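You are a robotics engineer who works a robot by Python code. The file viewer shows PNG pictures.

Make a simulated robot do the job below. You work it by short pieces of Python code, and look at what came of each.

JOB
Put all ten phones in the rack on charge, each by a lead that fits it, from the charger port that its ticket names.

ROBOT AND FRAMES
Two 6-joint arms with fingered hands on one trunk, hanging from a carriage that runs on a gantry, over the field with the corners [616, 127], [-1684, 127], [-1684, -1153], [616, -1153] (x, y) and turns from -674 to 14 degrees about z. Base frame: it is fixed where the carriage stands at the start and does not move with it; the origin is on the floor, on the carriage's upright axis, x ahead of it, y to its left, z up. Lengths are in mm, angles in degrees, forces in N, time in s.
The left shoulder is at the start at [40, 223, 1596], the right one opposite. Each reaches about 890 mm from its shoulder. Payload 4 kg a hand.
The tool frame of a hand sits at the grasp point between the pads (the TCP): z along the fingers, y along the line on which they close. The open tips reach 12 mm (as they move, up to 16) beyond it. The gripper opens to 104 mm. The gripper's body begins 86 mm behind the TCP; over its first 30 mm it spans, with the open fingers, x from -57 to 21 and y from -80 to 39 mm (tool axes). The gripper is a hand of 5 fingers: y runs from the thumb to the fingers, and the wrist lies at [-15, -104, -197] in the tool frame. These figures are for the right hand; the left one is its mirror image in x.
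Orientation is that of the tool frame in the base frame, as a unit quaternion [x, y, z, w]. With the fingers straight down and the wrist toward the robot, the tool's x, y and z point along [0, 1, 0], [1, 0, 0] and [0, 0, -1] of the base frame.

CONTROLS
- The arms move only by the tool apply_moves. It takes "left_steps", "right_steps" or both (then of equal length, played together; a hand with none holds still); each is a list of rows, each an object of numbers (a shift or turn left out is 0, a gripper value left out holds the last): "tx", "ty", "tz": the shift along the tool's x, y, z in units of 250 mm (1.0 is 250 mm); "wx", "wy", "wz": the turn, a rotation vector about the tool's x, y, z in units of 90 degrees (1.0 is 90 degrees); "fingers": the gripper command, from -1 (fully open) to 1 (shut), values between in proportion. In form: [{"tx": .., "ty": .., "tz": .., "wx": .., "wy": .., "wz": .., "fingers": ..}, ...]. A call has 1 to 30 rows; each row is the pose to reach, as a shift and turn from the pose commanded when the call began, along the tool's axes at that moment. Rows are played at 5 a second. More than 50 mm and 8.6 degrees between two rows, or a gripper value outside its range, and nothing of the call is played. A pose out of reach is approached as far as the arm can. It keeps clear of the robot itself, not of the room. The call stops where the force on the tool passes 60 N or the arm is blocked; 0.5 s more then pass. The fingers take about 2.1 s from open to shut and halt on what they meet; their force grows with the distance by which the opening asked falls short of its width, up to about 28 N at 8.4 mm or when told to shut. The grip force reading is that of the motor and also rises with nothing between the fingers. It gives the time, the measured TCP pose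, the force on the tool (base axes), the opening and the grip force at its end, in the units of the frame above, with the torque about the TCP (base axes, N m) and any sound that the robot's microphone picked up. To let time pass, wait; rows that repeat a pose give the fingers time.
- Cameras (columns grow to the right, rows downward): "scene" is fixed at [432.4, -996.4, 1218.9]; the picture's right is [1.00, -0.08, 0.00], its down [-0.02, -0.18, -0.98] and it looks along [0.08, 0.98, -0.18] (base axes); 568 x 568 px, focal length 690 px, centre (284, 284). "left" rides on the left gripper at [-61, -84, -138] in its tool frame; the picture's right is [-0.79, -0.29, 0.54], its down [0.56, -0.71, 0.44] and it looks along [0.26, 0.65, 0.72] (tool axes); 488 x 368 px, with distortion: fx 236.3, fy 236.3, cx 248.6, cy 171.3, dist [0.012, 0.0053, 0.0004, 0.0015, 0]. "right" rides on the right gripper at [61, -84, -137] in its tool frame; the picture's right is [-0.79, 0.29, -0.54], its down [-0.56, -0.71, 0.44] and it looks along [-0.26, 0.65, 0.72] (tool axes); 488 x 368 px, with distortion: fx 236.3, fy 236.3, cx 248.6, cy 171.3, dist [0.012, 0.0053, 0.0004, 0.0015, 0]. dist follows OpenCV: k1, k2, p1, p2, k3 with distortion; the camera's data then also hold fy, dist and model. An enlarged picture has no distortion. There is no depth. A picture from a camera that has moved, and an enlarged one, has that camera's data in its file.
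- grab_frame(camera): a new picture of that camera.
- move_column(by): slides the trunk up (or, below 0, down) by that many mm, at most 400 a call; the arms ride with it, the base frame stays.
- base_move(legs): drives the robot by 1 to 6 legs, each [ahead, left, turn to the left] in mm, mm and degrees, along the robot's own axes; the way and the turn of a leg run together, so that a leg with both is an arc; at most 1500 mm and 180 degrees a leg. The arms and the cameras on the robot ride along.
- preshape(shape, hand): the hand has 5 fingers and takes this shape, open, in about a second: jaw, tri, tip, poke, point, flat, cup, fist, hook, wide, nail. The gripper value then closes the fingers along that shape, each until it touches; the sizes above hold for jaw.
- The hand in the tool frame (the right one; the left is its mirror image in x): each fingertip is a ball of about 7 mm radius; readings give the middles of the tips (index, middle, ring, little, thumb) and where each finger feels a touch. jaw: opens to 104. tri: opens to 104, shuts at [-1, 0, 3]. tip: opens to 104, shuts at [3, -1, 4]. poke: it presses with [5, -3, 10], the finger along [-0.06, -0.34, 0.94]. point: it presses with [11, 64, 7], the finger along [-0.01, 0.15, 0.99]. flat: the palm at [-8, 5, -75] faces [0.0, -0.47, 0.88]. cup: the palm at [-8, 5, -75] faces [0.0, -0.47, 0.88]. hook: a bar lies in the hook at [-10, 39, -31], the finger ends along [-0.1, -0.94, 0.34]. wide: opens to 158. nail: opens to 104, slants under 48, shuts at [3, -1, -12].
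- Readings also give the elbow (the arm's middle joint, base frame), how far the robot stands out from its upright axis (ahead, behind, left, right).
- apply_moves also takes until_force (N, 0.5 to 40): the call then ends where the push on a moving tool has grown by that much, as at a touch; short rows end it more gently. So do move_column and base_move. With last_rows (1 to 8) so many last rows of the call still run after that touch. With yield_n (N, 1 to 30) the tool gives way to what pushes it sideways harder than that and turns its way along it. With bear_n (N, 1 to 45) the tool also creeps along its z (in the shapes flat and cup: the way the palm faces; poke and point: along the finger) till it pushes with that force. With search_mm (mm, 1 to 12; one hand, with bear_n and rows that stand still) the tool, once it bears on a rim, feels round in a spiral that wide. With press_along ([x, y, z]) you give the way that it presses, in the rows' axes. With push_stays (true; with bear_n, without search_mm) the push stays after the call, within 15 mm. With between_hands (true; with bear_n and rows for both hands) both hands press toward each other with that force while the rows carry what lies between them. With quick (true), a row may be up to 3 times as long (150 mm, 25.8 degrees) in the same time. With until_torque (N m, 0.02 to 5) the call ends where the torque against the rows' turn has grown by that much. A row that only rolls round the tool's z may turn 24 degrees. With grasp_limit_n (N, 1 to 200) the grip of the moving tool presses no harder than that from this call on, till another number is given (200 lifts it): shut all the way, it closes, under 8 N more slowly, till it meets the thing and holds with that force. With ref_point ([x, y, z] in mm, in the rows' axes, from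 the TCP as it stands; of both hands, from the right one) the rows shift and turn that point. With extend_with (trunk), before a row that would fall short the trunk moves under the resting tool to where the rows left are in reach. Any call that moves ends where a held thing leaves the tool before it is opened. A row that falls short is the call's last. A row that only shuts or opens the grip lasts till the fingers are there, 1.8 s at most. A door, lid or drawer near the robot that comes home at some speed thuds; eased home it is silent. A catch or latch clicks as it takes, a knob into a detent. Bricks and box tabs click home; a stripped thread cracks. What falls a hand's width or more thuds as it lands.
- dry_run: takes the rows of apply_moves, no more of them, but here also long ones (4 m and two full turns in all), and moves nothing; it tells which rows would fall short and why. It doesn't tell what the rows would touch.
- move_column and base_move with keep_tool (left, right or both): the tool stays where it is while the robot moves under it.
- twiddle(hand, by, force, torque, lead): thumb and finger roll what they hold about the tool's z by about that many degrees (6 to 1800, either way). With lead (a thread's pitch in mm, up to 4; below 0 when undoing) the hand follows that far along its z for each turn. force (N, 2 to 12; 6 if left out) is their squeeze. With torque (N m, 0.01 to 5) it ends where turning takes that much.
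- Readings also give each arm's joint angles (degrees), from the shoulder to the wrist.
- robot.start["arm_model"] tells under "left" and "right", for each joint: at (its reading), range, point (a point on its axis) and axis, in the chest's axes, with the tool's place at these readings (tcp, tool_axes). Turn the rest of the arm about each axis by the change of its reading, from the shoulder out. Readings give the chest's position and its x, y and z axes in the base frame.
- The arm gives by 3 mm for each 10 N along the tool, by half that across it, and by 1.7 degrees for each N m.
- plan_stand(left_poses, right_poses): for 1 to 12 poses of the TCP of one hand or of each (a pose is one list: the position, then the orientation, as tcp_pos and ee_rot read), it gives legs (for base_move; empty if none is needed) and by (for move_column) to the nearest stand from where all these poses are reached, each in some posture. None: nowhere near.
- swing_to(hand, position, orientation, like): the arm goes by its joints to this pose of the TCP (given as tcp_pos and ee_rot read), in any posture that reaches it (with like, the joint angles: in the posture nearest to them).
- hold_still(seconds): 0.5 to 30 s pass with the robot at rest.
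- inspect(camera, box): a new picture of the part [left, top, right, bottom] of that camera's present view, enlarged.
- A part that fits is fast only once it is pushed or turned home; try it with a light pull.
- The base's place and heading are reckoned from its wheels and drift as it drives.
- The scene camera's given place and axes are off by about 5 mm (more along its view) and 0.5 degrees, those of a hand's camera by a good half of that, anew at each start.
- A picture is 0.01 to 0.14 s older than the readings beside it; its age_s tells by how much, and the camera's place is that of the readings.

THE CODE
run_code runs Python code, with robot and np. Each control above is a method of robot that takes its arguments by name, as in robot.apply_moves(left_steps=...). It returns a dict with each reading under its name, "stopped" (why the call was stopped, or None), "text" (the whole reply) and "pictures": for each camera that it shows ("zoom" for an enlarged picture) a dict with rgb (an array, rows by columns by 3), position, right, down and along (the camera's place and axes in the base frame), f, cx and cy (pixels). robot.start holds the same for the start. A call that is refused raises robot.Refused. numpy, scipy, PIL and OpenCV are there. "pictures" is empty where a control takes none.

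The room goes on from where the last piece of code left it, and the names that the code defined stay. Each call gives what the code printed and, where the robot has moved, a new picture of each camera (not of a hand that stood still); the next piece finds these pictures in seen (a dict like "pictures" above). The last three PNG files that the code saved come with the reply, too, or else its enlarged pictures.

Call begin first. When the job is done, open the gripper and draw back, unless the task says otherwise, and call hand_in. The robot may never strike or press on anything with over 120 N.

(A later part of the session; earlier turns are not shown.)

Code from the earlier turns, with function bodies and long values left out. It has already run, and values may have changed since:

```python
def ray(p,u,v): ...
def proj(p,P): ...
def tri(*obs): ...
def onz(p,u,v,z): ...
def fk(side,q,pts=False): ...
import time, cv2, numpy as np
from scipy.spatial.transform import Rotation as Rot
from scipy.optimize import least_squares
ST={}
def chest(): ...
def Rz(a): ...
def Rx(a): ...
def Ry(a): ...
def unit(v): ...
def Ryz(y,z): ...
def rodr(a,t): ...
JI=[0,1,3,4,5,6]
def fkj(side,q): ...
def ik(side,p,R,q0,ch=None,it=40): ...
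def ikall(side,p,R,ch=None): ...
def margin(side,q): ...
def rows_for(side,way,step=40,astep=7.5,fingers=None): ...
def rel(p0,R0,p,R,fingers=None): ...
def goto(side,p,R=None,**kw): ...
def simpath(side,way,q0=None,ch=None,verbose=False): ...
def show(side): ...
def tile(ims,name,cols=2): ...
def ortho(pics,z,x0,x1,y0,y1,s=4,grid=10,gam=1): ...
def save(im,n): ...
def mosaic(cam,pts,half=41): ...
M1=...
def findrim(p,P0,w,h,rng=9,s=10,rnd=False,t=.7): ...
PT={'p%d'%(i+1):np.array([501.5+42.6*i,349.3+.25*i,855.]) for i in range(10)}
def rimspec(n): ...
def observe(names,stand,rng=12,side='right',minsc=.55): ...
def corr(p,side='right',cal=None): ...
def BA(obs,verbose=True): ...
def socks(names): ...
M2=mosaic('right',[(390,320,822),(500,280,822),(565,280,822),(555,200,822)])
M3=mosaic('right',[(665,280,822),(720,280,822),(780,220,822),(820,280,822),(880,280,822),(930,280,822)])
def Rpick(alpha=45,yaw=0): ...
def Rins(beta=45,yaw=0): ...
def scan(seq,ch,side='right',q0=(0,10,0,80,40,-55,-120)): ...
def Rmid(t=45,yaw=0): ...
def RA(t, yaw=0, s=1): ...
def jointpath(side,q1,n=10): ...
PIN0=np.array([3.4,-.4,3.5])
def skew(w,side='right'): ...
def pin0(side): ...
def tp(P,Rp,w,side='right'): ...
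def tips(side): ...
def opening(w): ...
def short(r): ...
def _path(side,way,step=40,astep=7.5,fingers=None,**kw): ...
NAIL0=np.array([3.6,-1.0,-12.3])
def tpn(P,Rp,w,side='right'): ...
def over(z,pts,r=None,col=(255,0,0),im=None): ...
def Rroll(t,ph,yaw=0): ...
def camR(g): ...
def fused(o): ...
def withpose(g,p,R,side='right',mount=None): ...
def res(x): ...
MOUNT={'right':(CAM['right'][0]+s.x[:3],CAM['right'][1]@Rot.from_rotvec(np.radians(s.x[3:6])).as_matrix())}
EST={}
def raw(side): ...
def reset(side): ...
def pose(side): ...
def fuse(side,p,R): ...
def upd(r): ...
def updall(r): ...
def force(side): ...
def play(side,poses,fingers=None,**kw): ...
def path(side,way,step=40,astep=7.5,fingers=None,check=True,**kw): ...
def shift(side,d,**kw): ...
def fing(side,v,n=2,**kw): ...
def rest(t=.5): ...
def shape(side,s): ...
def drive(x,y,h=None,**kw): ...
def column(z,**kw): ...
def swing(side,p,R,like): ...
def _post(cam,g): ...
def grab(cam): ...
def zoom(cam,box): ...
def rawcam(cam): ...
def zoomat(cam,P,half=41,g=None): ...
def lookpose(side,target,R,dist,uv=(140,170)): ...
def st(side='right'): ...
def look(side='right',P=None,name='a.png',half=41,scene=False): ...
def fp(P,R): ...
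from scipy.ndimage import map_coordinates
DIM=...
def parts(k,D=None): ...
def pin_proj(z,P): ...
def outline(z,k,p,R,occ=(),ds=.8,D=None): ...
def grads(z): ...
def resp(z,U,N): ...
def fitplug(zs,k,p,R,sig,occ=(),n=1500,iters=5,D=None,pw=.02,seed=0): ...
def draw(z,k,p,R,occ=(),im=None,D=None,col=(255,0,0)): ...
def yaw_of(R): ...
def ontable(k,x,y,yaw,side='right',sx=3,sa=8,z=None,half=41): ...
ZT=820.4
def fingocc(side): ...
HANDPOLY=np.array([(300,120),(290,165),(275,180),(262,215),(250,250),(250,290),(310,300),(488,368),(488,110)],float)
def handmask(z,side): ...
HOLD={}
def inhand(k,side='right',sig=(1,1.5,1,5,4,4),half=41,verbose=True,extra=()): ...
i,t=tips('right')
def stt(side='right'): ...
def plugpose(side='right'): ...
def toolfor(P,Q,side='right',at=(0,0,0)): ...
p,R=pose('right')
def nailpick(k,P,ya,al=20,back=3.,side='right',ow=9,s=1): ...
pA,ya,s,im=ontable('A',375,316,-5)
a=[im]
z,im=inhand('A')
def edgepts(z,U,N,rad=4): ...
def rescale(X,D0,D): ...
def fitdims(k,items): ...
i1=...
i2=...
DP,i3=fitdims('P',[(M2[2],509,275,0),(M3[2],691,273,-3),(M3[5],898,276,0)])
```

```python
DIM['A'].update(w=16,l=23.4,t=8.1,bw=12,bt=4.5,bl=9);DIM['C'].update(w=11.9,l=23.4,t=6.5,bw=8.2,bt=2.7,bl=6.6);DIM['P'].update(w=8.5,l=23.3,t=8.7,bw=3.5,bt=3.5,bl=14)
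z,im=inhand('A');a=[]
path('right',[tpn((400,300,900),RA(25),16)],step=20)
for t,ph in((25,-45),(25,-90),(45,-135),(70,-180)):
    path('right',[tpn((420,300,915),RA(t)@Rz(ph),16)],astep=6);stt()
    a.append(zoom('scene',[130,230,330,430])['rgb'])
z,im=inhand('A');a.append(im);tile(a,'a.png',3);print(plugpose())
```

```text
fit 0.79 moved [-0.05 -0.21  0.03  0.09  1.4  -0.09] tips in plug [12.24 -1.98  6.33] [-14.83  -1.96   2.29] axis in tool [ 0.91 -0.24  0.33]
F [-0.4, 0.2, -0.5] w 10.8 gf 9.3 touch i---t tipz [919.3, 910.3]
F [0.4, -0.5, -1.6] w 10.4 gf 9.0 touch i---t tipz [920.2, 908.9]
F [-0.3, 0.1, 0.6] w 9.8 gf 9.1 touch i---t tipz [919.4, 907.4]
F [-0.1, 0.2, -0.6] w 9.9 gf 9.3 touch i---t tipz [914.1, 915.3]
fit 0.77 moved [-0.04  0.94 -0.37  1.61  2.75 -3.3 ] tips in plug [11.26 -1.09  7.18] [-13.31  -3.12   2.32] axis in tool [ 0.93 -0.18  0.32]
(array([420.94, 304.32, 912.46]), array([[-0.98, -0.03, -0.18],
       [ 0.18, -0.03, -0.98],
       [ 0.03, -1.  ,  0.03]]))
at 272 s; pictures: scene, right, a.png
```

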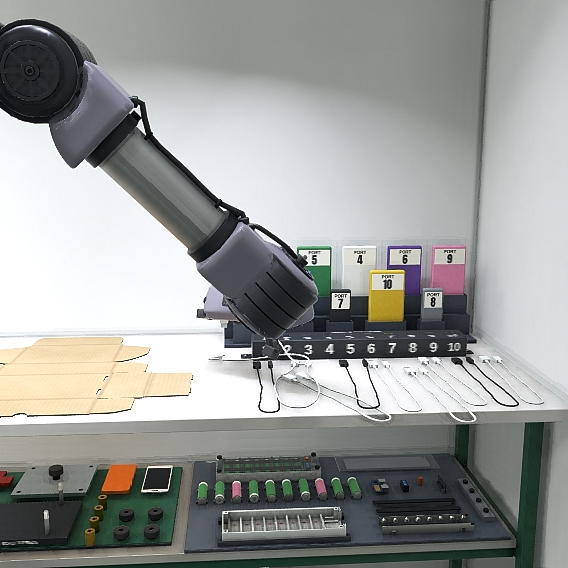

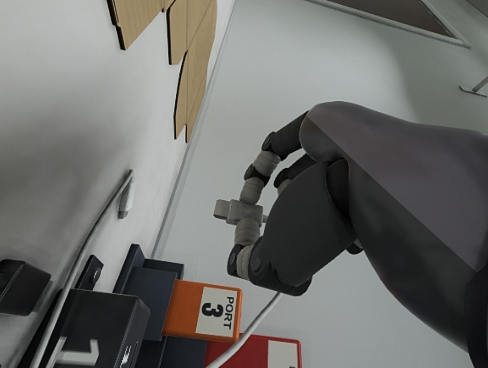

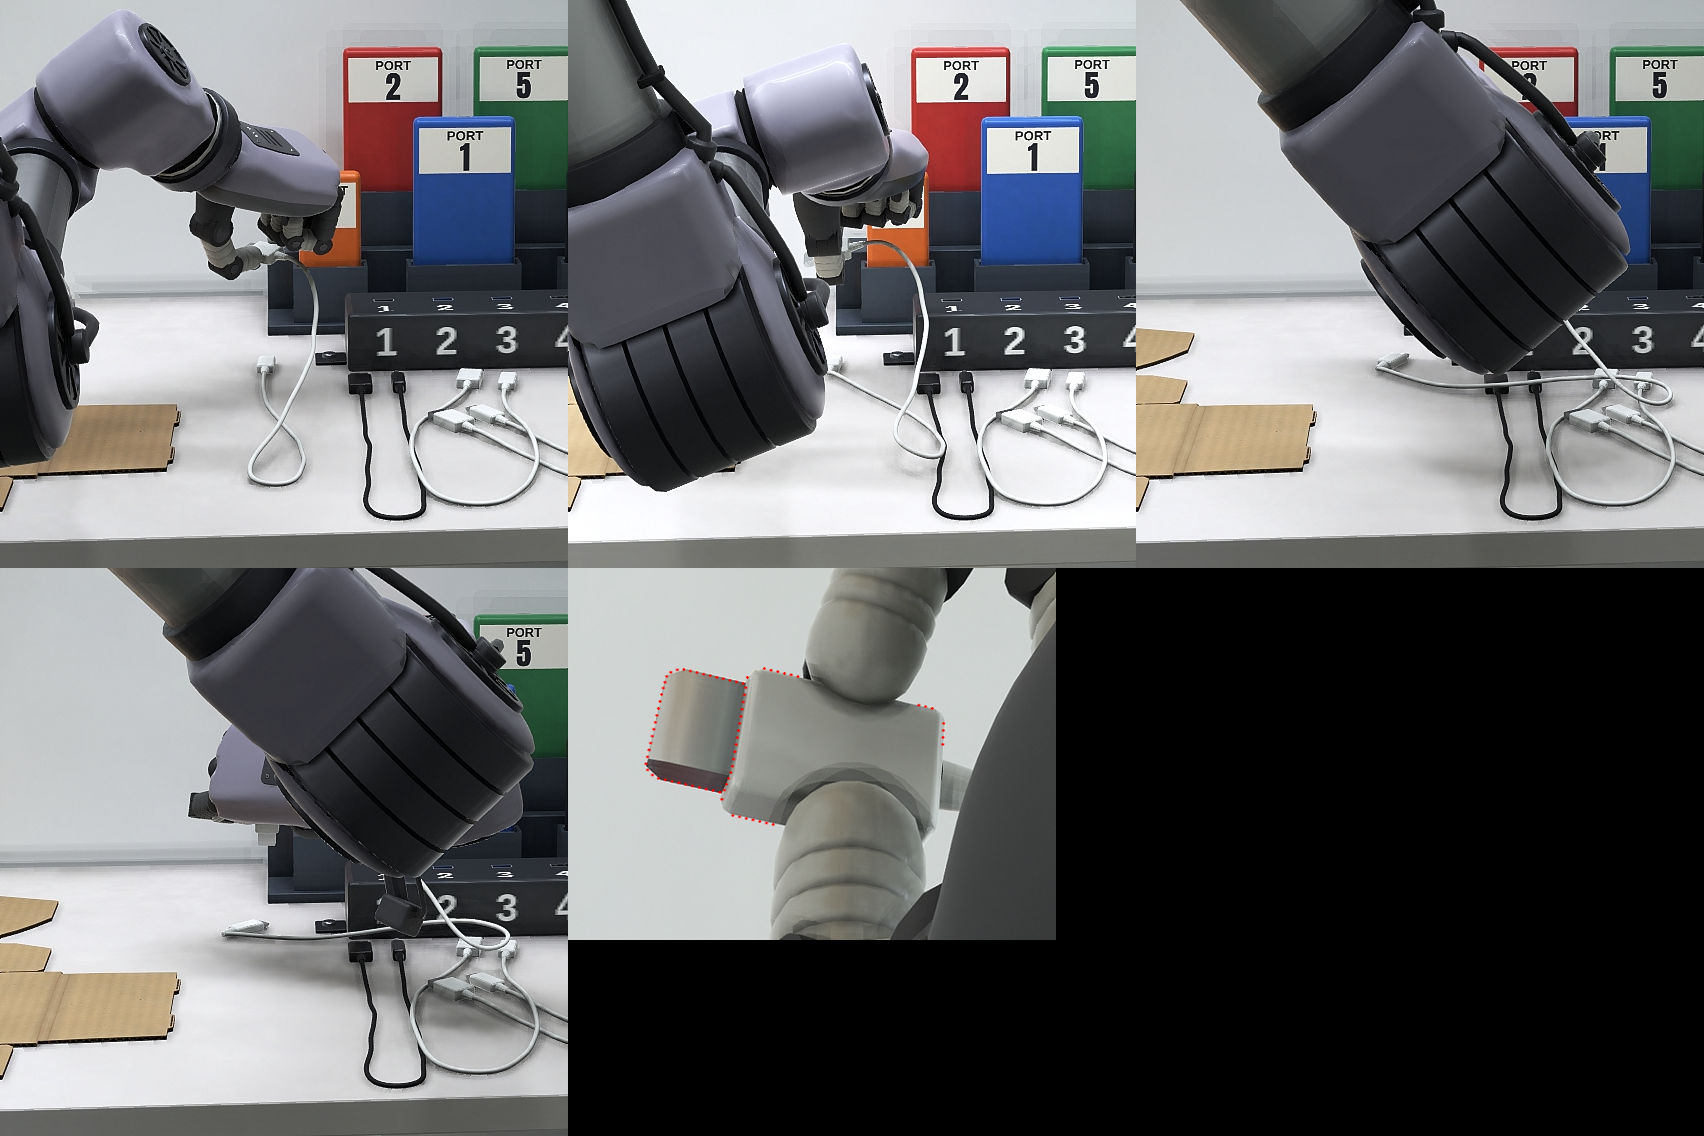

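```python
HP=np.array([(0,0,0),(-24,40,-20),(60,40,-30),(60,40,-100),(-24,40,-100),(-24,-50,-60),(0,-50,-129),(-61,-84,-137),(15,-104,-197)],float)
def observer(T,want,n=500,seed=0,side='left',clear=130,zmin=880,ch=None,q0=None):
    rng=np.random.default_rng(seed);c,Rc=MOUNT[side];T=np.array(T,float);out=[];q0=np.array(ST[side+'_joint angles']) if q0 is None else q0
    for i in range(n):
        C=T+np.array(want)+rng.normal(size=3)*[50,60,35];u,v=rng.uniform(300,450),rng.uniform(60,300)
        dc=Rc@unit([(u-248.6)/236.3,(v-171.3)/236.3,1]);d=unit(T-C)
        R=Rot.from_rotvec(d*rng.uniform(-np.pi,np.pi)).as_matrix()@Rot.align_vectors([d],[dc])[0].as_matrix();p=C-R@c
        W=HP@R.T+p
        if W[:,2].min()<zmin or W[:,0].max()>T[0]-clear or W[:,1].max()>500 or ((W[:,0]>390)&(W[:,1]>385)&(W[:,2]<1080)).any():continue
        q,e,P=ik(side,p,R,q0,ch,25)
        if e>1 or margin(side,q)<4 or P[:,2].min()<zmin+30:continue
        out.append((np.linalg.norm((C-T-want)*[1,1,1.3]),p,R,q,C-T,(round(u),round(v))))
    out.sort(key=lambda o:o[0]);return out
t=time.time();O=observer(plugpose()[0],(-250,0,30),1500);print(time.time()-t,len(O))
for o in O[:6]:print(round(o[0]),o[1],o[3].round(),o[4],o[5],simpath('left',[(o[1],o[2])]))
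```

```text
2.551105260848999 1
165 [ 173.52  371.25 1032.15] [  59.  -13.    0.   22.   99.  -77. -115.] [-399.75   -5.3    83.98] (417, 228) {'q': array([  59.,  -13.,    0.,   22.,   99.,  -77., -115.]), 'margin': 1, 'err': np.float64(0.7), 'jump': 41, 'maxx': 4, 'maxy': 367, 'minz': 957}
at 272 s; pictures: none, as the robot has not moved
```

```python
P,Q=plugpose();z,im=inhand('A')
def big(im,c,h,s): 
    u,v=int(c[0]),int(c[1]);return cv2.resize(im[max(0,v-h):v+h,max(0,u-h):u+h],None,fx=s,fy=s,interpolation=cv2.INTER_CUBIC)
zs=zoomat('scene',P,48);c=proj(zs,P-[0,0,10])
a=[big(z['rgb'],proj(z,P+Q@[0,8,0]),140,2),big(zs['rgb'],c,70,4),big(draw(zs,'A',P,Q),c,70,4)]
tile(a,'a.png',3)
```

```text
fit 0.79 moved [ 0.02 -0.01 -0.02 -0.09  0.46 -0.07] tips in plug [11.18 -1.08  7.28] [-13.34  -3.13   2.22] axis in tool [ 0.93 -0.18  0.32]
at 273 s; pictures: a.png
```

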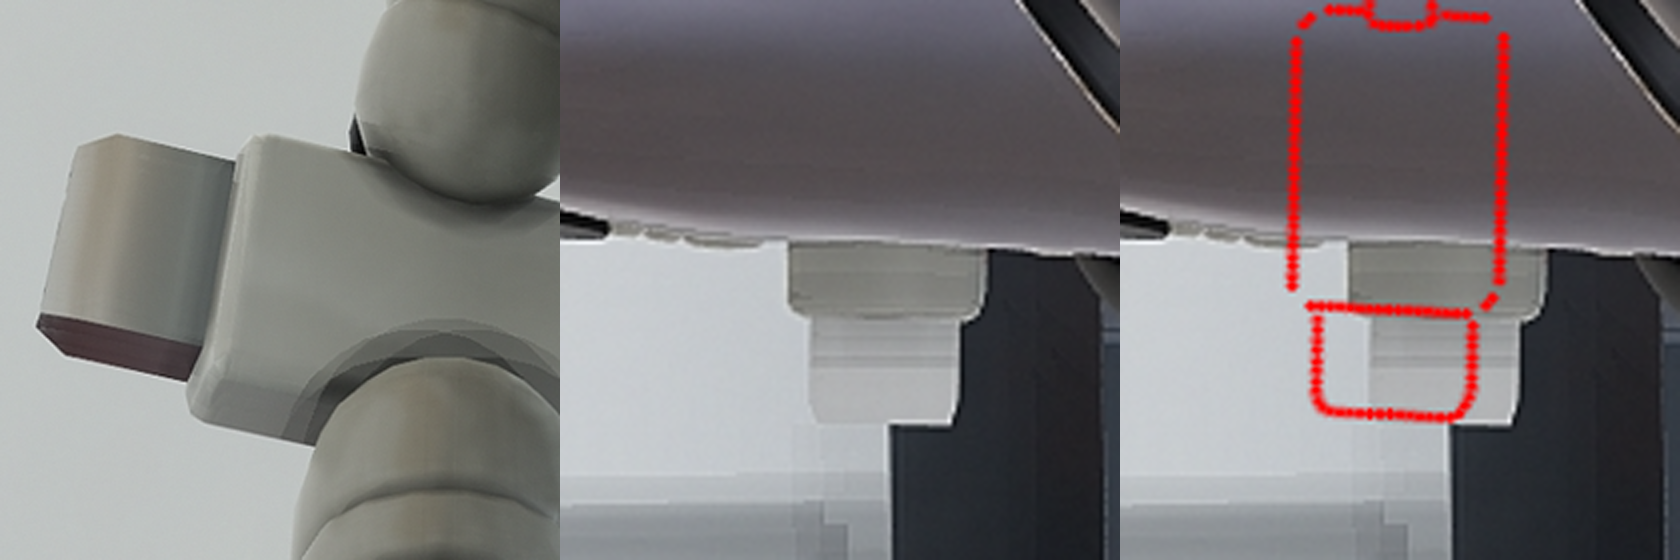

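```python
DIM['A'].update(ch=.95,cl=2.0);DIM['C'].update(ch=.6,cl=1.5)
_outline=outline
def outline(z,k,p,R,occ=(),ds=.8,D=None):
    U,N,X,O=_outline(z,k,p,R,occ,ds,D);D=D or DIM[k]
    if k=='P':return U,N,X,O
    cam=R.T@(z['position']-p)
    if abs(cam[0])<.15*abs(cam[2]):return U,N,X,O
    ys=np.arange(D['l']/2+1.2+max(0,-cam[1]+D['l']/2)/np.hypot(cam[0],cam[2])*3,D['l']/2+D['bl']-D['cl'],ds/2)
    if len(ys)<2:return U,N,X,O
    X2=np.c_[np.full(len(ys),np.sign(cam[0])*D['bw']/2),ys,np.full(len(ys),np.sign(cam[2])*D['bt']/2)];U2=pin_proj(z,X2@R.T+p)[0];e=unit(U2[-1]-U2[0])
    return np.r_[U,U2],np.r_[N,np.tile([e[1],-e[0]],(len(ys),1))],np.r_[X,X2],np.r_[O,np.zeros(len(ys))]
def refine(z,k,p0,R0,p,R,sig,occ):
    """edge-based least squares, prior centred on p0,R0"""
    sig=np.maximum(np.array(sig,float),1e-3);mk=lambda x:(p0+R0@x[:3],R0@Rot.from_rotvec(np.radians(x[3:])).as_matrix())
    x=np.r_[R0.T@(p-p0),np.degrees(Rot.from_matrix(R0.T@R).as_rotvec())]
    for rad in(4,3,2.5):
        U,N,X,O=outline(z,k,*mk(x),occ,ds=.5);T,s=edgepts(z,U,N,rad);m=s>1.0;T,N,X,O=T[m],N[m],X[m],O[m];w=np.minimum(s[m]/2.5,1)
        def res(x):
            P,Q=mk(x);e=((pin_proj(z,X@Q.T+P)[0]-T)*N).sum(1)+O
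            return np.r_[w*np.sign(e)*np.sqrt(np.log1p((e/.9)**2))*.55,x/sig]
        o=least_squares(res,x);x=o.x
    return (*mk(x),x,np.sqrt(np.diag(np.linalg.inv(o.jac.T@o.jac))),m.mean())
def inhand(k,side='right',sig=(1,1.5,.8,5,2,4),half=41,verbose=True,keep=True,z=None):
    p,R=pose(side);h,Rh=HOLD[side];z=z or zoomat(side,p+R@(h+Rh@[0,4,0]),half);p,R=z['tool'];handmask(z,side);occ=fingocc(side)
    P,Q,s,d=fitplug([z],k,p+R@h,R@Rh,sig,occ,n=1500,pw=.03)
    P,Q,d,sd,fr=refine(z,k,p+R@h,R@Rh,P,Q,sig,occ)
    if keep:HOLD[side]=(R.T@(P-p),R.T@Q)
    z['fit']=(P,Q);z['score']=s;i,t=tips(side)
    if verbose:print('fit %.2f'%s,'moved',d,'sd',sd.round(1),'tips in plug',(Q.T@(i-P)).round(1),(Q.T@(t-P)).round(1))
    return z,draw(z,k,P,Q,occ)
h,Rh=HOLD['right'];HOLD['right']=(h,Rh@Ry(-10))
z,im=inhand('A',sig=(1,1.5,1,5,5,4));P,Q=plugpose();print(P,Q)
tile([big(im,proj(z,P+Q@[0,8,0]),140,2),big(draw(zs,'A',P,Q),c,70,4)],'a.png')
```

```text
fit 0.76 moved [ 0.17 -0.02 -0.63  1.37  2.37  0.3 ] sd [0.2 0.  0.4 0.6 0.6 0.3] tips in plug [11.8 -1.   6.4] [-13.1  -2.9   4.7]
[421.09 304.91 912.4 ] [[-1.   -0.03 -0.05]
 [ 0.05 -0.05 -1.  ]
 [ 0.03 -1.    0.05]]
at 273 s; pictures: a.png
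```

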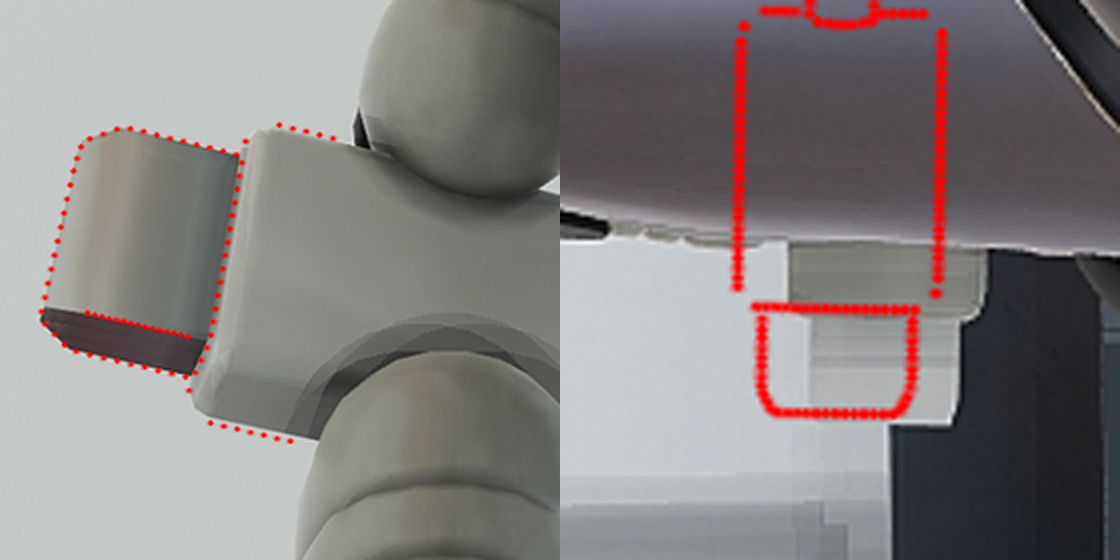

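```python
QD={'right':np.c_[[-1,0,0],[0,0,-1],[0,-1,0]].astype(float)};QD['left']=QD['right']
def tipoff(k): return np.array([0,DIM[k]['l']/2+DIM[k]['bl'],0])
def above(k,T,h,side='right',yaw=0): return toolfor(np.array(T)+[0,0,h],Rz(yaw)@QD[side],side,tipoff(k))
def findhole(p,P0,n,rng=5,s=10):
    sp=rimspec(n);w,h=sp['w'],sp['h'];x,y,z=P0;hw=w/2+2+rng;hh=h/2+2+rng*1.6
    im=ortho(p,z,x-hw,x+hw,y-hh,y+hh,s,grid=0);g=im.min(2).astype(np.float32)
    tw=int((w+2)*s)|1;th=int((h+2)*s)|1
    X,Y=np.meshgrid((np.arange(tw)-tw//2)/s,(np.arange(th)-th//2)/s)
    d=np.hypot(X,Y)-w/2 if sp.get('rnd') else np.maximum(abs(X)-w/2,abs(Y)-h/2);best=None
    for bg in(0,.4,.8,1.2):
        T=np.where(d<-.35,0,np.where(d<.35,1,bg)).astype(np.float32);T=cv2.GaussianBlur(T,(0,0),1.5)
        c=cv2.matchTemplate(g,T,cv2.TM_CCOEFF_NORMED);_,mx,_,(i,j)=cv2.minMaxLoc(c)
        if best is None or mx>best[0]:best=(mx,i,j)
    mx,i,j=best;im=im.copy();cv2.drawMarker(im,(i+tw//2,j+th//2),(255,0,0),0,14,1)
    return np.array([x-hw+(i+tw/2)/s,y+hh-(j+th/2)/s,z]),mx,im
def solvept(rays,P0,sig=(2,2,1.2),sr=.25):
    A=np.diag(1/np.array(sig)**2.);b=A@P0
    for o,d in rays:
        M=(np.eye(3)-np.outer(d,d))/sr**2;A=A+M;b=b+M@o
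    X=np.linalg.solve(A,b);return X,[round(float(np.linalg.norm(np.cross(X-o,d))),2) for o,d in rays]
def sight(k,n,hs=(90,55,28),side='right',off=(0,0,0),yaw=0):
    rays=[];ims=[];T=PT[n].copy()
    for h in hs:
        path(side,[above(k,PT[n]+off,h,side,yaw)]);rest()
        z=zoomat(side,T);X,s,im=findhole(z,T,n);ims.append(im);print(h,X,round(s,2),end=' | ')
        if s>.55: rays.append((z['position'],unit(X-z['position'])));T,e=solvept(rays,PT[n])
    print('->',T,e if rays else 'NO RIM');return T,ims
drive(100,-260,90)
T,ims=sight('A','p1',(95,60,30))
z,im=inhand('A',sig=(.5,.7,.5,3,1.5,3));tile([im,grab('right')['rgb']]+ims,'a.png',3);stt()
```

```text
95 [501.95 352.45 861.7 ] 0.76 | 60 [502.55 351.38 862.06] 0.81 | 30 [500.49 353.25 861.85] 0.88 | -> [502.14 351.53 862.09] [0.3, 0.3, 0.57]
fit 0.70 moved [-0.14 -0.79 -0.53  0.35 -1.08  4.13] sd [0.2 0.  0.3 0.5 0.5 0.3] tips in plug [12.7 -1.6  6.4] [-13.7  -2.    5.9]
F [-0.3, 0.0, 0.1] w 9.5 gf 9.0 touch i---t tipz [914.2, 916.4]
at 279 s; pictures: scene, right, left, a.png
```

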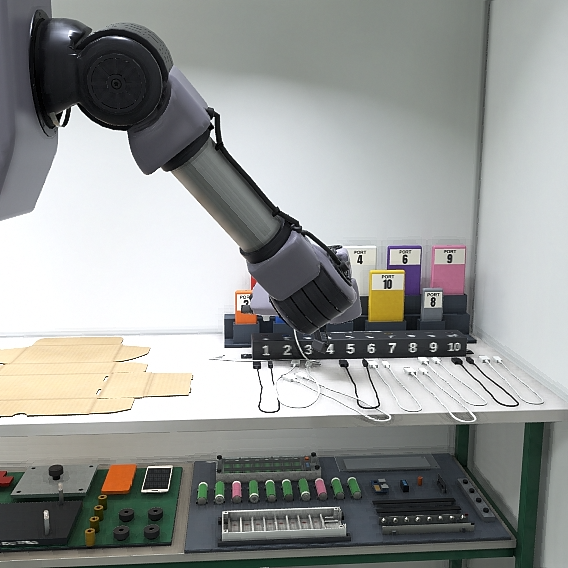

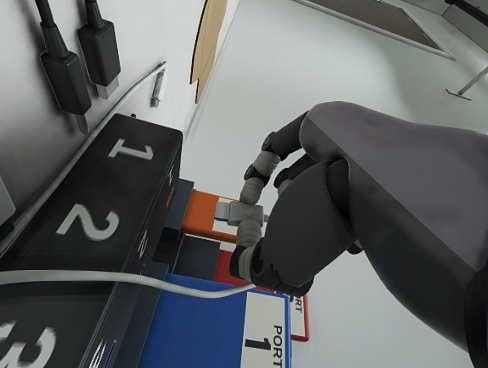

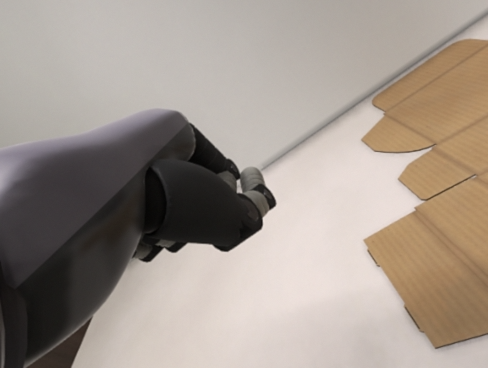

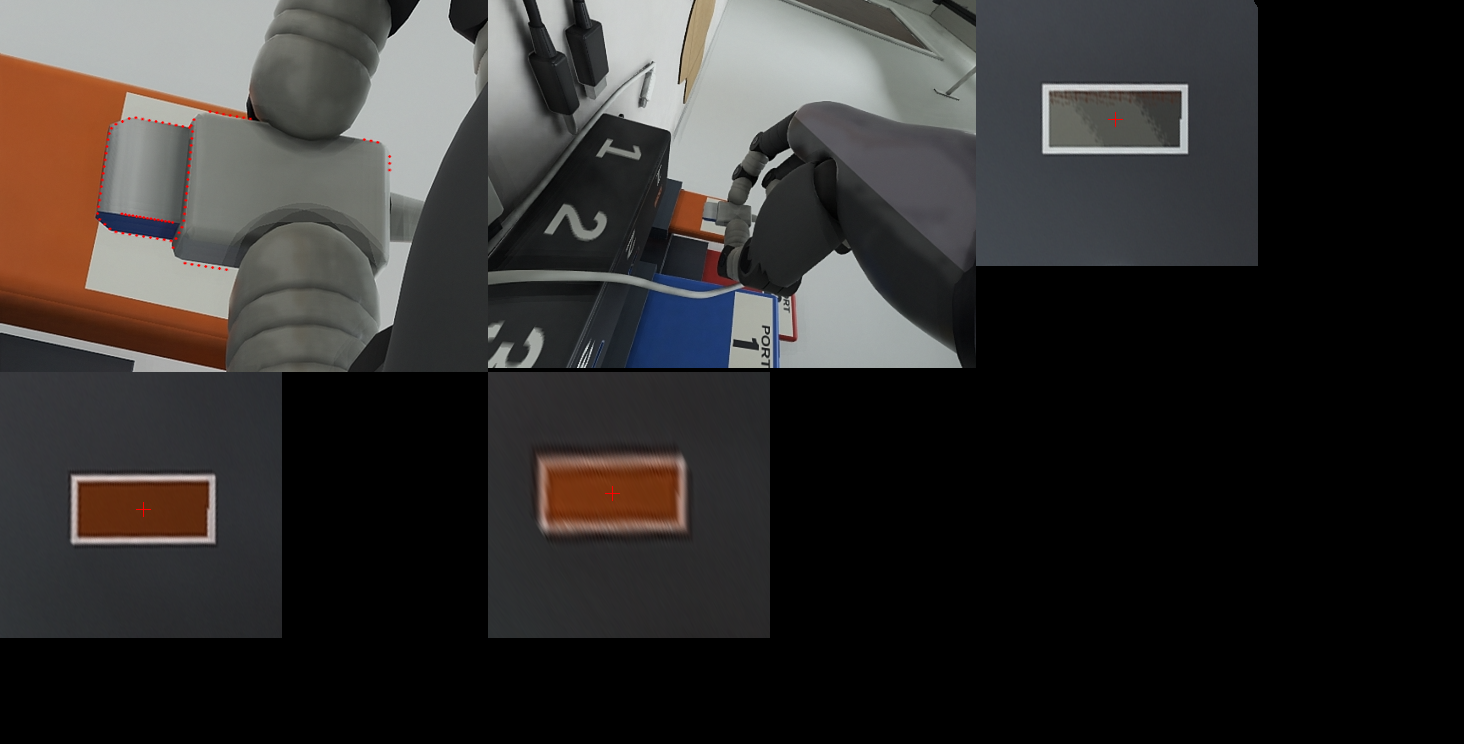

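```python
def depth(k,T,side='right'):
    P,Q=plugpose(side);return (P+Q@tipoff(k))-T
EST['right']['v']=.02
path('right',[above('A',T,3)]);rest(.5)
z,im=inhand('A',sig=(.5,.7,.5,3,1.5,3));a=[im];print(rawcam('right')['position'])
path('right',[above('A',T,2)])
r=path('right',[above('A',T,-10)],step=.8,until_force=3);print(short(r),depth('A',T));stt()
z,im=inhand('A',sig=(.5,.7,.5,3,1.5,3),keep=False);a.append(im);tile(a,'a.png')
```

```text
fit 0.60 moved [ 0.2   0.5  -0.55  0.99 -0.42 -0.35] sd [0.2 0.1 0.3 0.6 0.6 0.3] tips in plug [12.6 -1.9  6.8] [-13.8  -2.5   6.6]
[577.59 211.1  849.22]
stopped in row 8 (right hand): the force on the tool changed [ 0.03  0.01 -3.56]
F [1.1, -0.6, -0.2] w 8.4 gf 16.9 touch i---t tipz [881.2, 882.5]
fit 0.31 moved [ 0.23 -0.78 -0.4   1.27  0.78 -0.11] sd [0.2 0.1 0.4 0.8 0.9 0.4] tips in plug [12.3 -1.   7.4] [-14.6  -2.4   6.1]
at 283 s; pictures: scene, right, a.png
```

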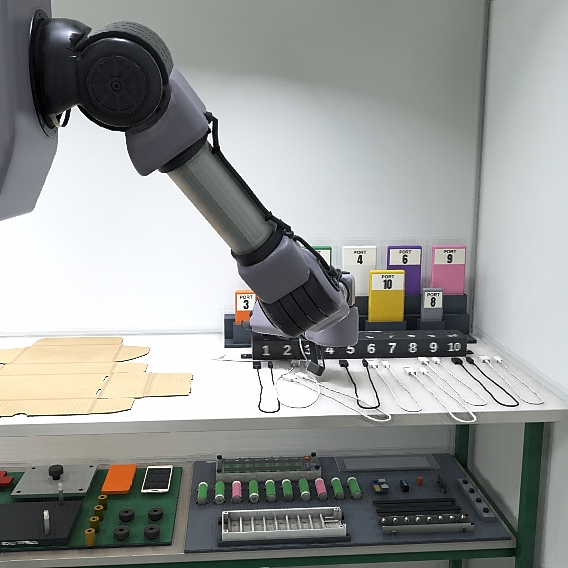

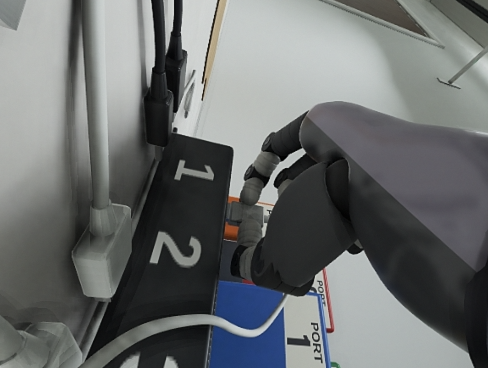

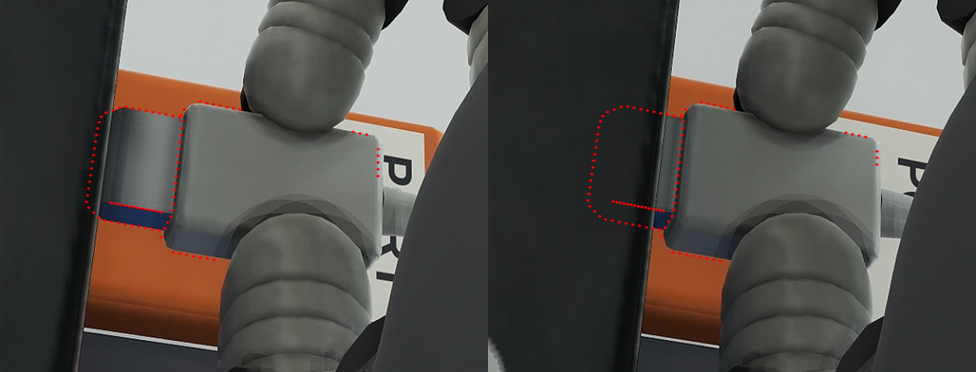

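```python
def turn_about(side,C,Rw,**kw):
    p,R=pose(side);return path(side,[(np.array(C)+Rw@(p-C),Rw@R)],**kw)
a=[zoom('scene',[230,290,350,410])['rgb']]
turn_about('right',T,Rx(-4),astep=1);stt();print(rawcam('right')['position'])
for i in range(3):
    r=shift('right',[0,0,-2.5],step=.5,until_force=8);print(short(r),depth('A',T));stt()
    if r['stopped']:break
a.append(zoom('scene',[230,290,350,410])['rgb']);a.append(zoomat('right',plugpose()[0])['rgb']);tile(a,'a.png',3)
```

```text
F [0.1, -0.3, 1.1] w 8.5 gf 9.2 touch i---t tipz [882.0, 883.2]
[576.68 210.03 851.5 ]
 [ 0.11  0.4  -5.67]
F [0.0, -0.6, 4.4] w 8.3 gf 20.3 touch i---t tipz [879.5, 880.7]
 [ 0.11  0.4  -8.17]
F [-0.6, -0.1, 6.3] w 8.1 gf 20.3 touch i---t tipz [877.0, 879.1]
 [  0.11   0.4  -10.67]
F [1.6, 0.4, 7.8] w 8.0 gf 20.4 touch i---t tipz [874.5, 876.6]
at 288 s; pictures: scene, right, a.png
```

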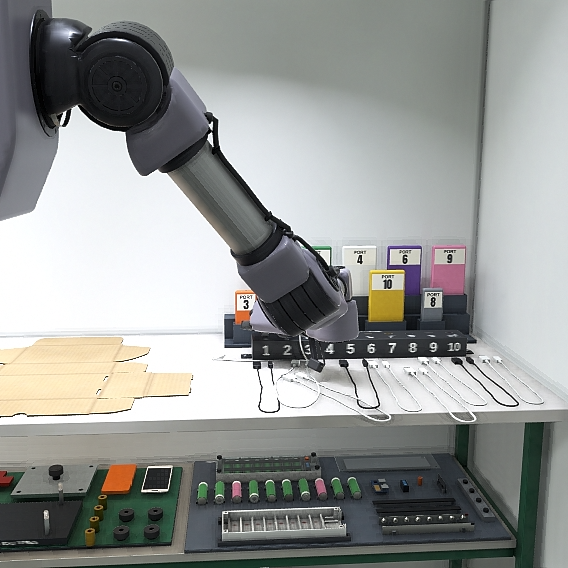

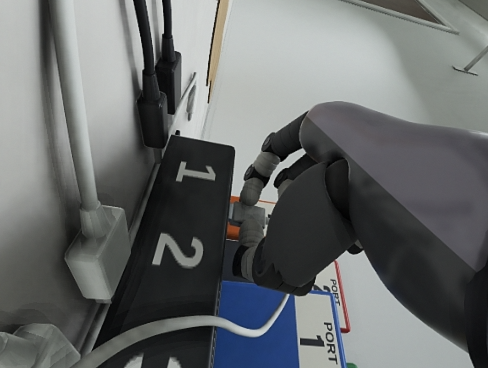

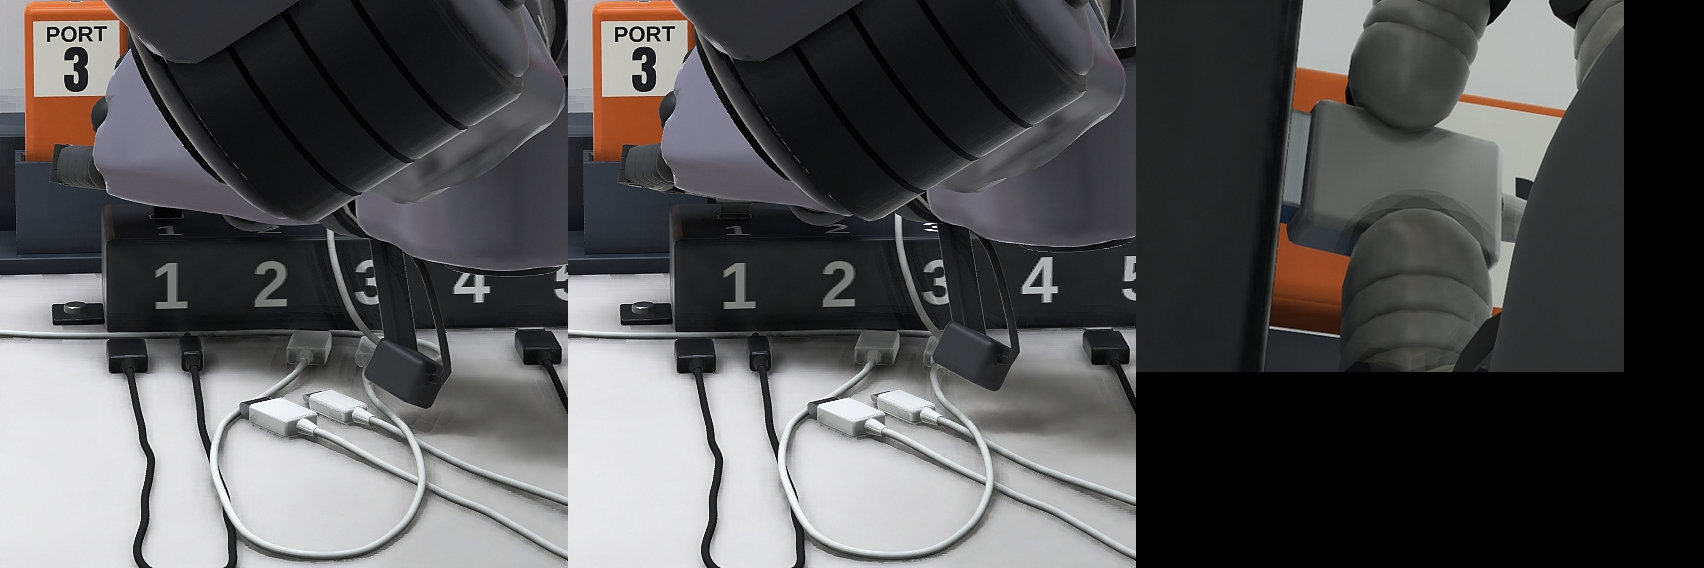

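```python
r=shift('right',[0,0,8],step=2);stt();r=shift('right',[0,0,22],step=4);stt()
h,Rh=HOLD['right'];HOLD['right']=(h-Rh@[0,2,0],Rh)
z,im=inhand('A',sig=(1,2,1,8,4,6));a=[big(z['rgb'],proj(z,plugpose()[0]+plugpose()[1]@[0,8,0]),140,2),im]
a.append(ortho(M1[6:],859.5,535,555,343,358,28,grid=0,gam=.6))
a.append(big(M1[6]['rgb'],(210,198),70,4))
tile(a,'a.png')
```

```text
F [2.1, -0.3, 0.2] w 8.0 gf 19.8 touch i---t tipz [882.3, 881.0]
F [-0.5, -0.6, 0.4] w 8.1 gf 8.9 touch i---t tipz [904.7, 904.3]
fit 0.56 moved [ 0.18  2.01 -1.65  1.47 11.59 -2.68] sd [0.2 0.1 0.4 0.5 0.5 0.3] tips in plug [10.5 -1.1 10.9] [-14.1  -1.9   5.8]
at 291 s; pictures: scene, right, a.png
```

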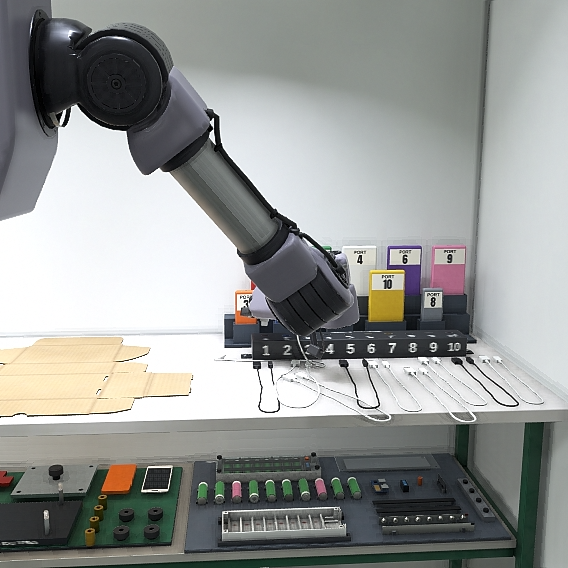

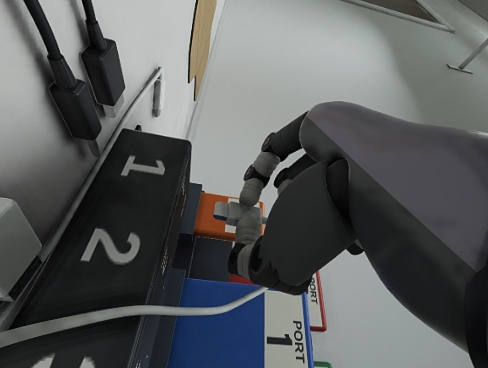

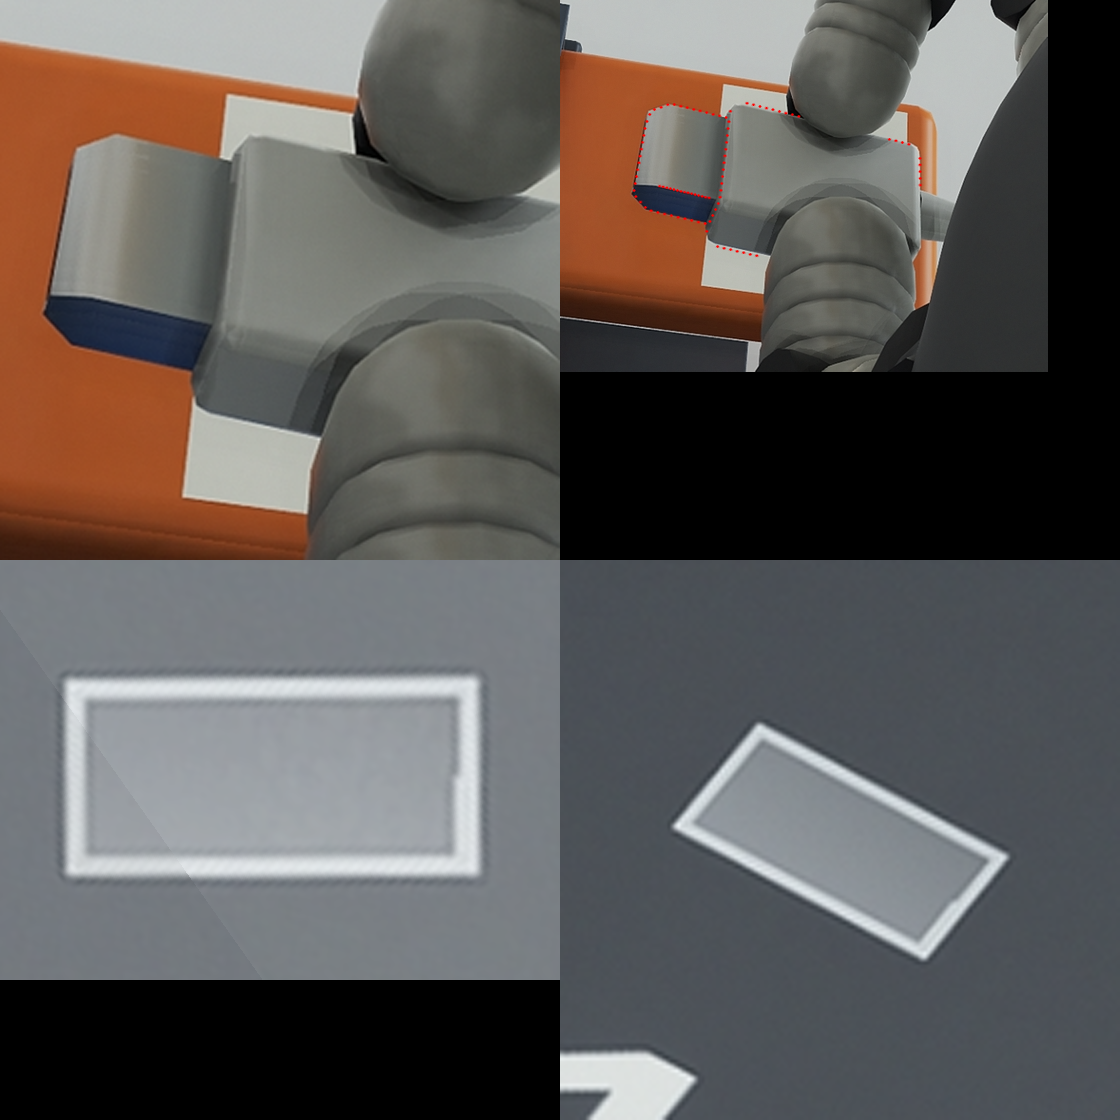

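```python
path('right',[tpn((420,320,905),RA(68)@Rz(-180),16),tpn((400,320,865),RA(45)@Rz(-170),16)],astep=5);stt()
drive(40,-260,90)
for t,ph in((30,-135),(20,-90),(15,-45),(15,0)):
    path('right',[tpn((390,315,862),RA(t)@Rz(ph),16)],astep=6);stt()
path('right',[tpn((372,318,840),RA(20),16)]);r=shift('right',[0,0,-14],step=1.5,until_force=1.5);stt()
fing('right',opening(27));shift('right',[0,0,45])
```

```text
F [0.0, 1.1, 0.2] w 8.0 gf 9.4 touch i---t tipz [866.7, 865.4]
F [0.1, -0.3, 0.5] w 8.0 gf 9.1 touch i---t tipz [865.5, 857.8]
F [0.4, -1.1, -0.2] w 7.9 gf 9.0 touch i---t tipz [866.2, 857.9]
F [0.0, 0.6, 0.5] w 8.0 gf 8.6 touch i---t tipz [864.6, 859.9]
F [-0.2, 0.4, -0.3] w 8.0 gf 8.9 touch i---t tipz [862.5, 862.1]
F [0.3, -0.3, 0.0] w 8.4 gf 9.9 touch i---t tipz [832.8, 831.8]
at 309 s; pictures: scene, right, left
```

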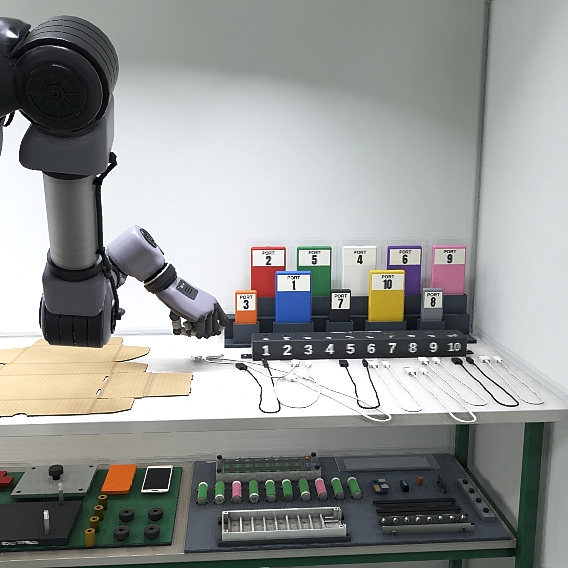

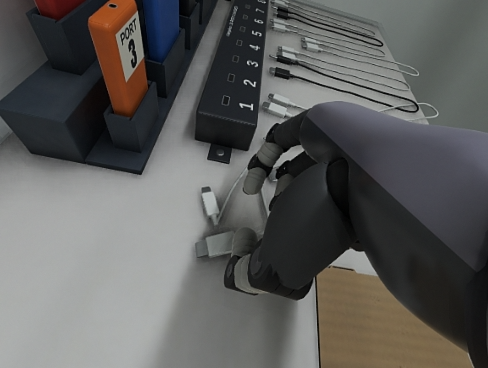

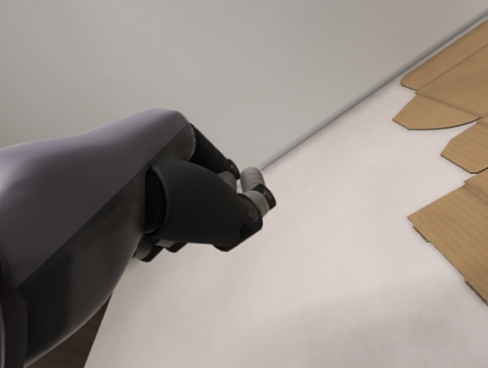

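```python
shift('right',[0,-30,50]);drive(40,-150,90);column(1380)
w=[(np.array([385,340,880.]),RA(0)),(np.array([372,300,850.]),RA(-35))];print(simpath('right',w));path('right',w);rest();print(rawcam('right')['position'])
z=zoomat('right',(366,335,824));z2=zoomat('right',(366,335,824),20)
tile([z['rgb'],z2['rgb']],'a.png')
```

```text
{'q': array([  33.,   -4.,    0.,   39.,  -40., -106.,   82.]), 'margin': 9, 'err': np.float64(0.1), 'jump': 10, 'maxx': 314, 'maxy': 401, 'minz': 984}
[285.89 427.01 927.01]
at 316 s; pictures: scene, right, left, a.png
```

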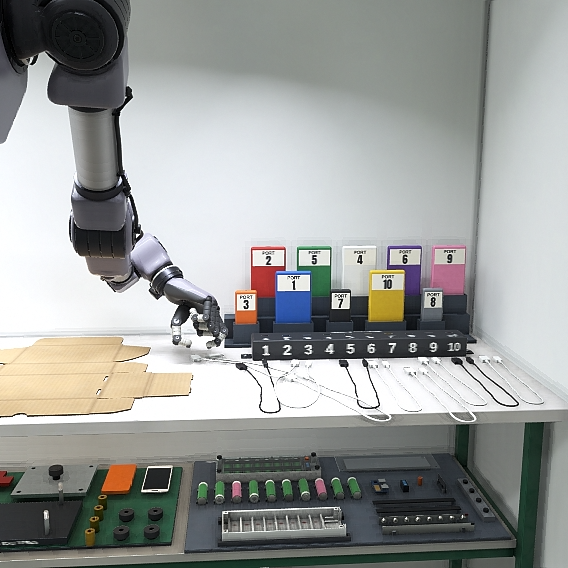

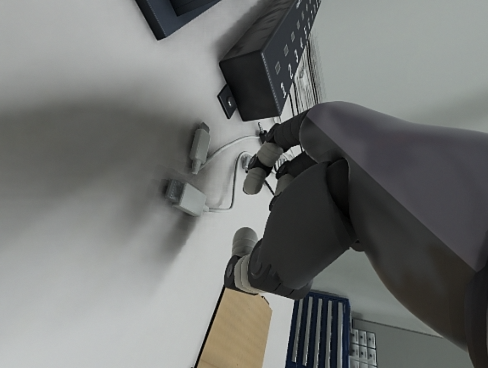

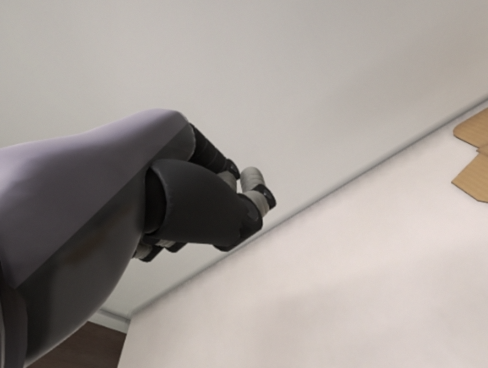

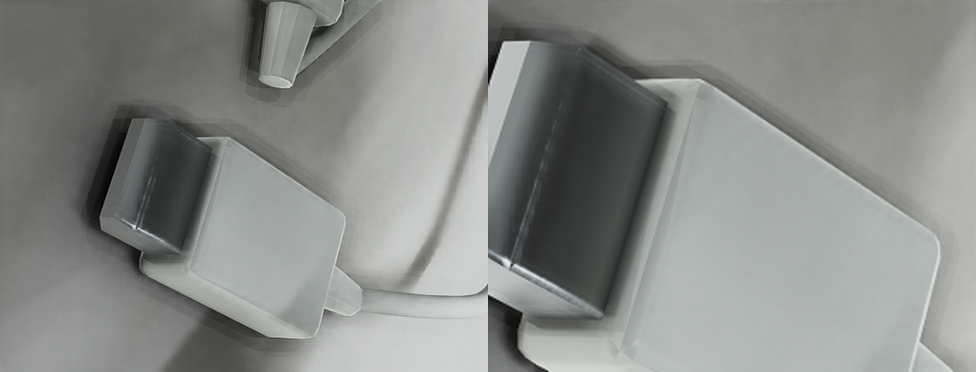

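```python
def Hpair(W,th,gam=12,psi=0):
    Q=Rz(psi)@Rx(-th)
    R1=Q@RA(0)@skew(16,'left')
    R2=Q@Rz(gam)*1 if False else Q@Rz(gam)@Rmid(90)@skew(8,'right')
    return (np.array(W)-R1@(NAIL0*[-1,1,1]),R1),(np.array(W)-R2@PIN0,R2)
def Rin(gam=12): return Rx(-90)@Rz(gam)@Rmid(90)@skew(8,'right')
print(Rin())
def best_scan(seq,ch,side,seeds):
    b=(-1,0,0,None,None)
    for q0 in seeds:
        q,e,P=ik(side,*seq[0],q0,ch,25)
        if e>1:continue
        r=scan(seq,ch,side,q)
        if min(r[0],r[1])>min(b[0],b[1]):b=r
    return b
SEEDS=[(10,0,0,80,40,-55,-60),(10,0,0,80,-40,-55,60),(10,0,0,70,130,45,-120),(10,0,0,70,-130,45,120)]
t=time.time();res=[];W=np.array([600,230,990.])
for hd in(45,60,75):
  for dist in(450,530,610):
    for lat in(-80,0,80):
      for cz in(1300,1420):
        cp=W-Rz(hd)@[dist,lat,0];cp[2]=cz;ch=(cp,Rz(hd))
        for th in(20,45):
            h1,h2=Hpair(W,th)
            a=best_scan([tpn((600,250,828),RA(0),16,'left'),h1],ch,'left',SEEDS)
            if a[0]<3:continue
            b=best_scan([((600,351,880),Rin()),h2,((600,486,1040),Rin())],ch,'right',SEEDS)
            if b[0]>3:res.append((round(min(a[0],b[0])),round(min(a[1],b[1])),hd,dist,lat,cz,th,round(b[2]),a[3].round(),a[4].round(),b[3].round(),b[4].round()))
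res.sort(key=lambda r:-min(r[0],r[1]));print(time.time()-t)
for r in res[:14]:print(r)
```

```text
[[-0.93  0.29 -0.21]
 [ 0.29  0.96  0.05]
 [ 0.21 -0.02 -0.98]]
6.622708082199097
at 316 s; pictures: none, as the robot has not moved
```

```python
W=np.array([600,230,990.])
for hd,dist,lat,cz in[(45,530,0,1400),(60,530,0,1400),(75,530,0,1400)]:
    cp=W-Rz(hd)@[dist,lat,0];cp[2]=cz;ch=(cp,Rz(hd));print('--',hd,cp)
    for nm,side,ps in[('pick','left',tpn((600,250,828),RA(0),16,'left'))]+[('h1 %d'%th,'left',Hpair(W,th)[0]) for th in(0,30)]+[('h2 %d'%th,'right',Hpair(W,th)[1]) for th in(0,30,60)]+[('port','right',((600,351,880),Rin())),('phone','right',((600,486,1040),Rin()))]:
        print(nm,[q[JI].round().astype(int).tolist() for q,P in ikall(side,*ps,ch)])
```

```text
-- 45 [ 225.23 -144.77 1400.  ]
pick [[17, -22, 63, -2, -47, -32], [17, -8, 60, -163, 44, 139]]
h1 0 []
h1 30 [[24, -4, 73, -145, 81, 159], [23, -19, 85, 20, -90, -14]]
h2 0 [[21, -11, 23, -38, 87, 43], [18, -1, 43, 145, -78, -121]]
h2 30 [[3, -9, 68, -70, 48, 78], [1, -6, 93, 91, -45, -71]]
h2 60 [[5, -20, 104, 31, -63, -34], [6, -5, 87, -127, 50, 136]]
port [[41, -14, 30, -163, 42, 153]]
phone []
-- 60 [ 335.   -228.99 1400.  ]
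pick [[21, -19, 60, 11, -54, -49], [22, -7, 51, -151, 48, 119]]
h1 0 [[18, -11, 87, -163, 78, 134]]
h1 30 [[30, -17, 76, 27, -96, -24], [31, -4, 62, -142, 87, 145]]
h2 0 [[11, -4, 51, 153, -70, -134], [12, -15, 37, -30, 77, 32]]
h2 30 [[-6, -13, 99, 87, -32, -76], [-4, -16, 75, -63, 36, 65]]
h2 60 [[-1, -10, 95, -143, 40, 149]]
port []
phone []
-- 75 [ 462.83 -281.94 1400.  ]
pick [[27, -17, 52, 20, -60, -64], [29, -6, 39, -144, 53, 101]]
h1 0 [[23, -9, 80, -154, 83, 121]]
h1 30 [[37, -16, 64, 31, -100, -36], [39, -5, 48, -142, 92, 131]]
h2 0 [[8, -20, 42, -22, 74, 18], [7, -9, 51, 163, -69, -151]]
h2 30 [[-11, -20, 100, 96, -20, -94]]
h2 60 []
port []
phone []
at 316 s; pictures: none, as the robot has not moved
```

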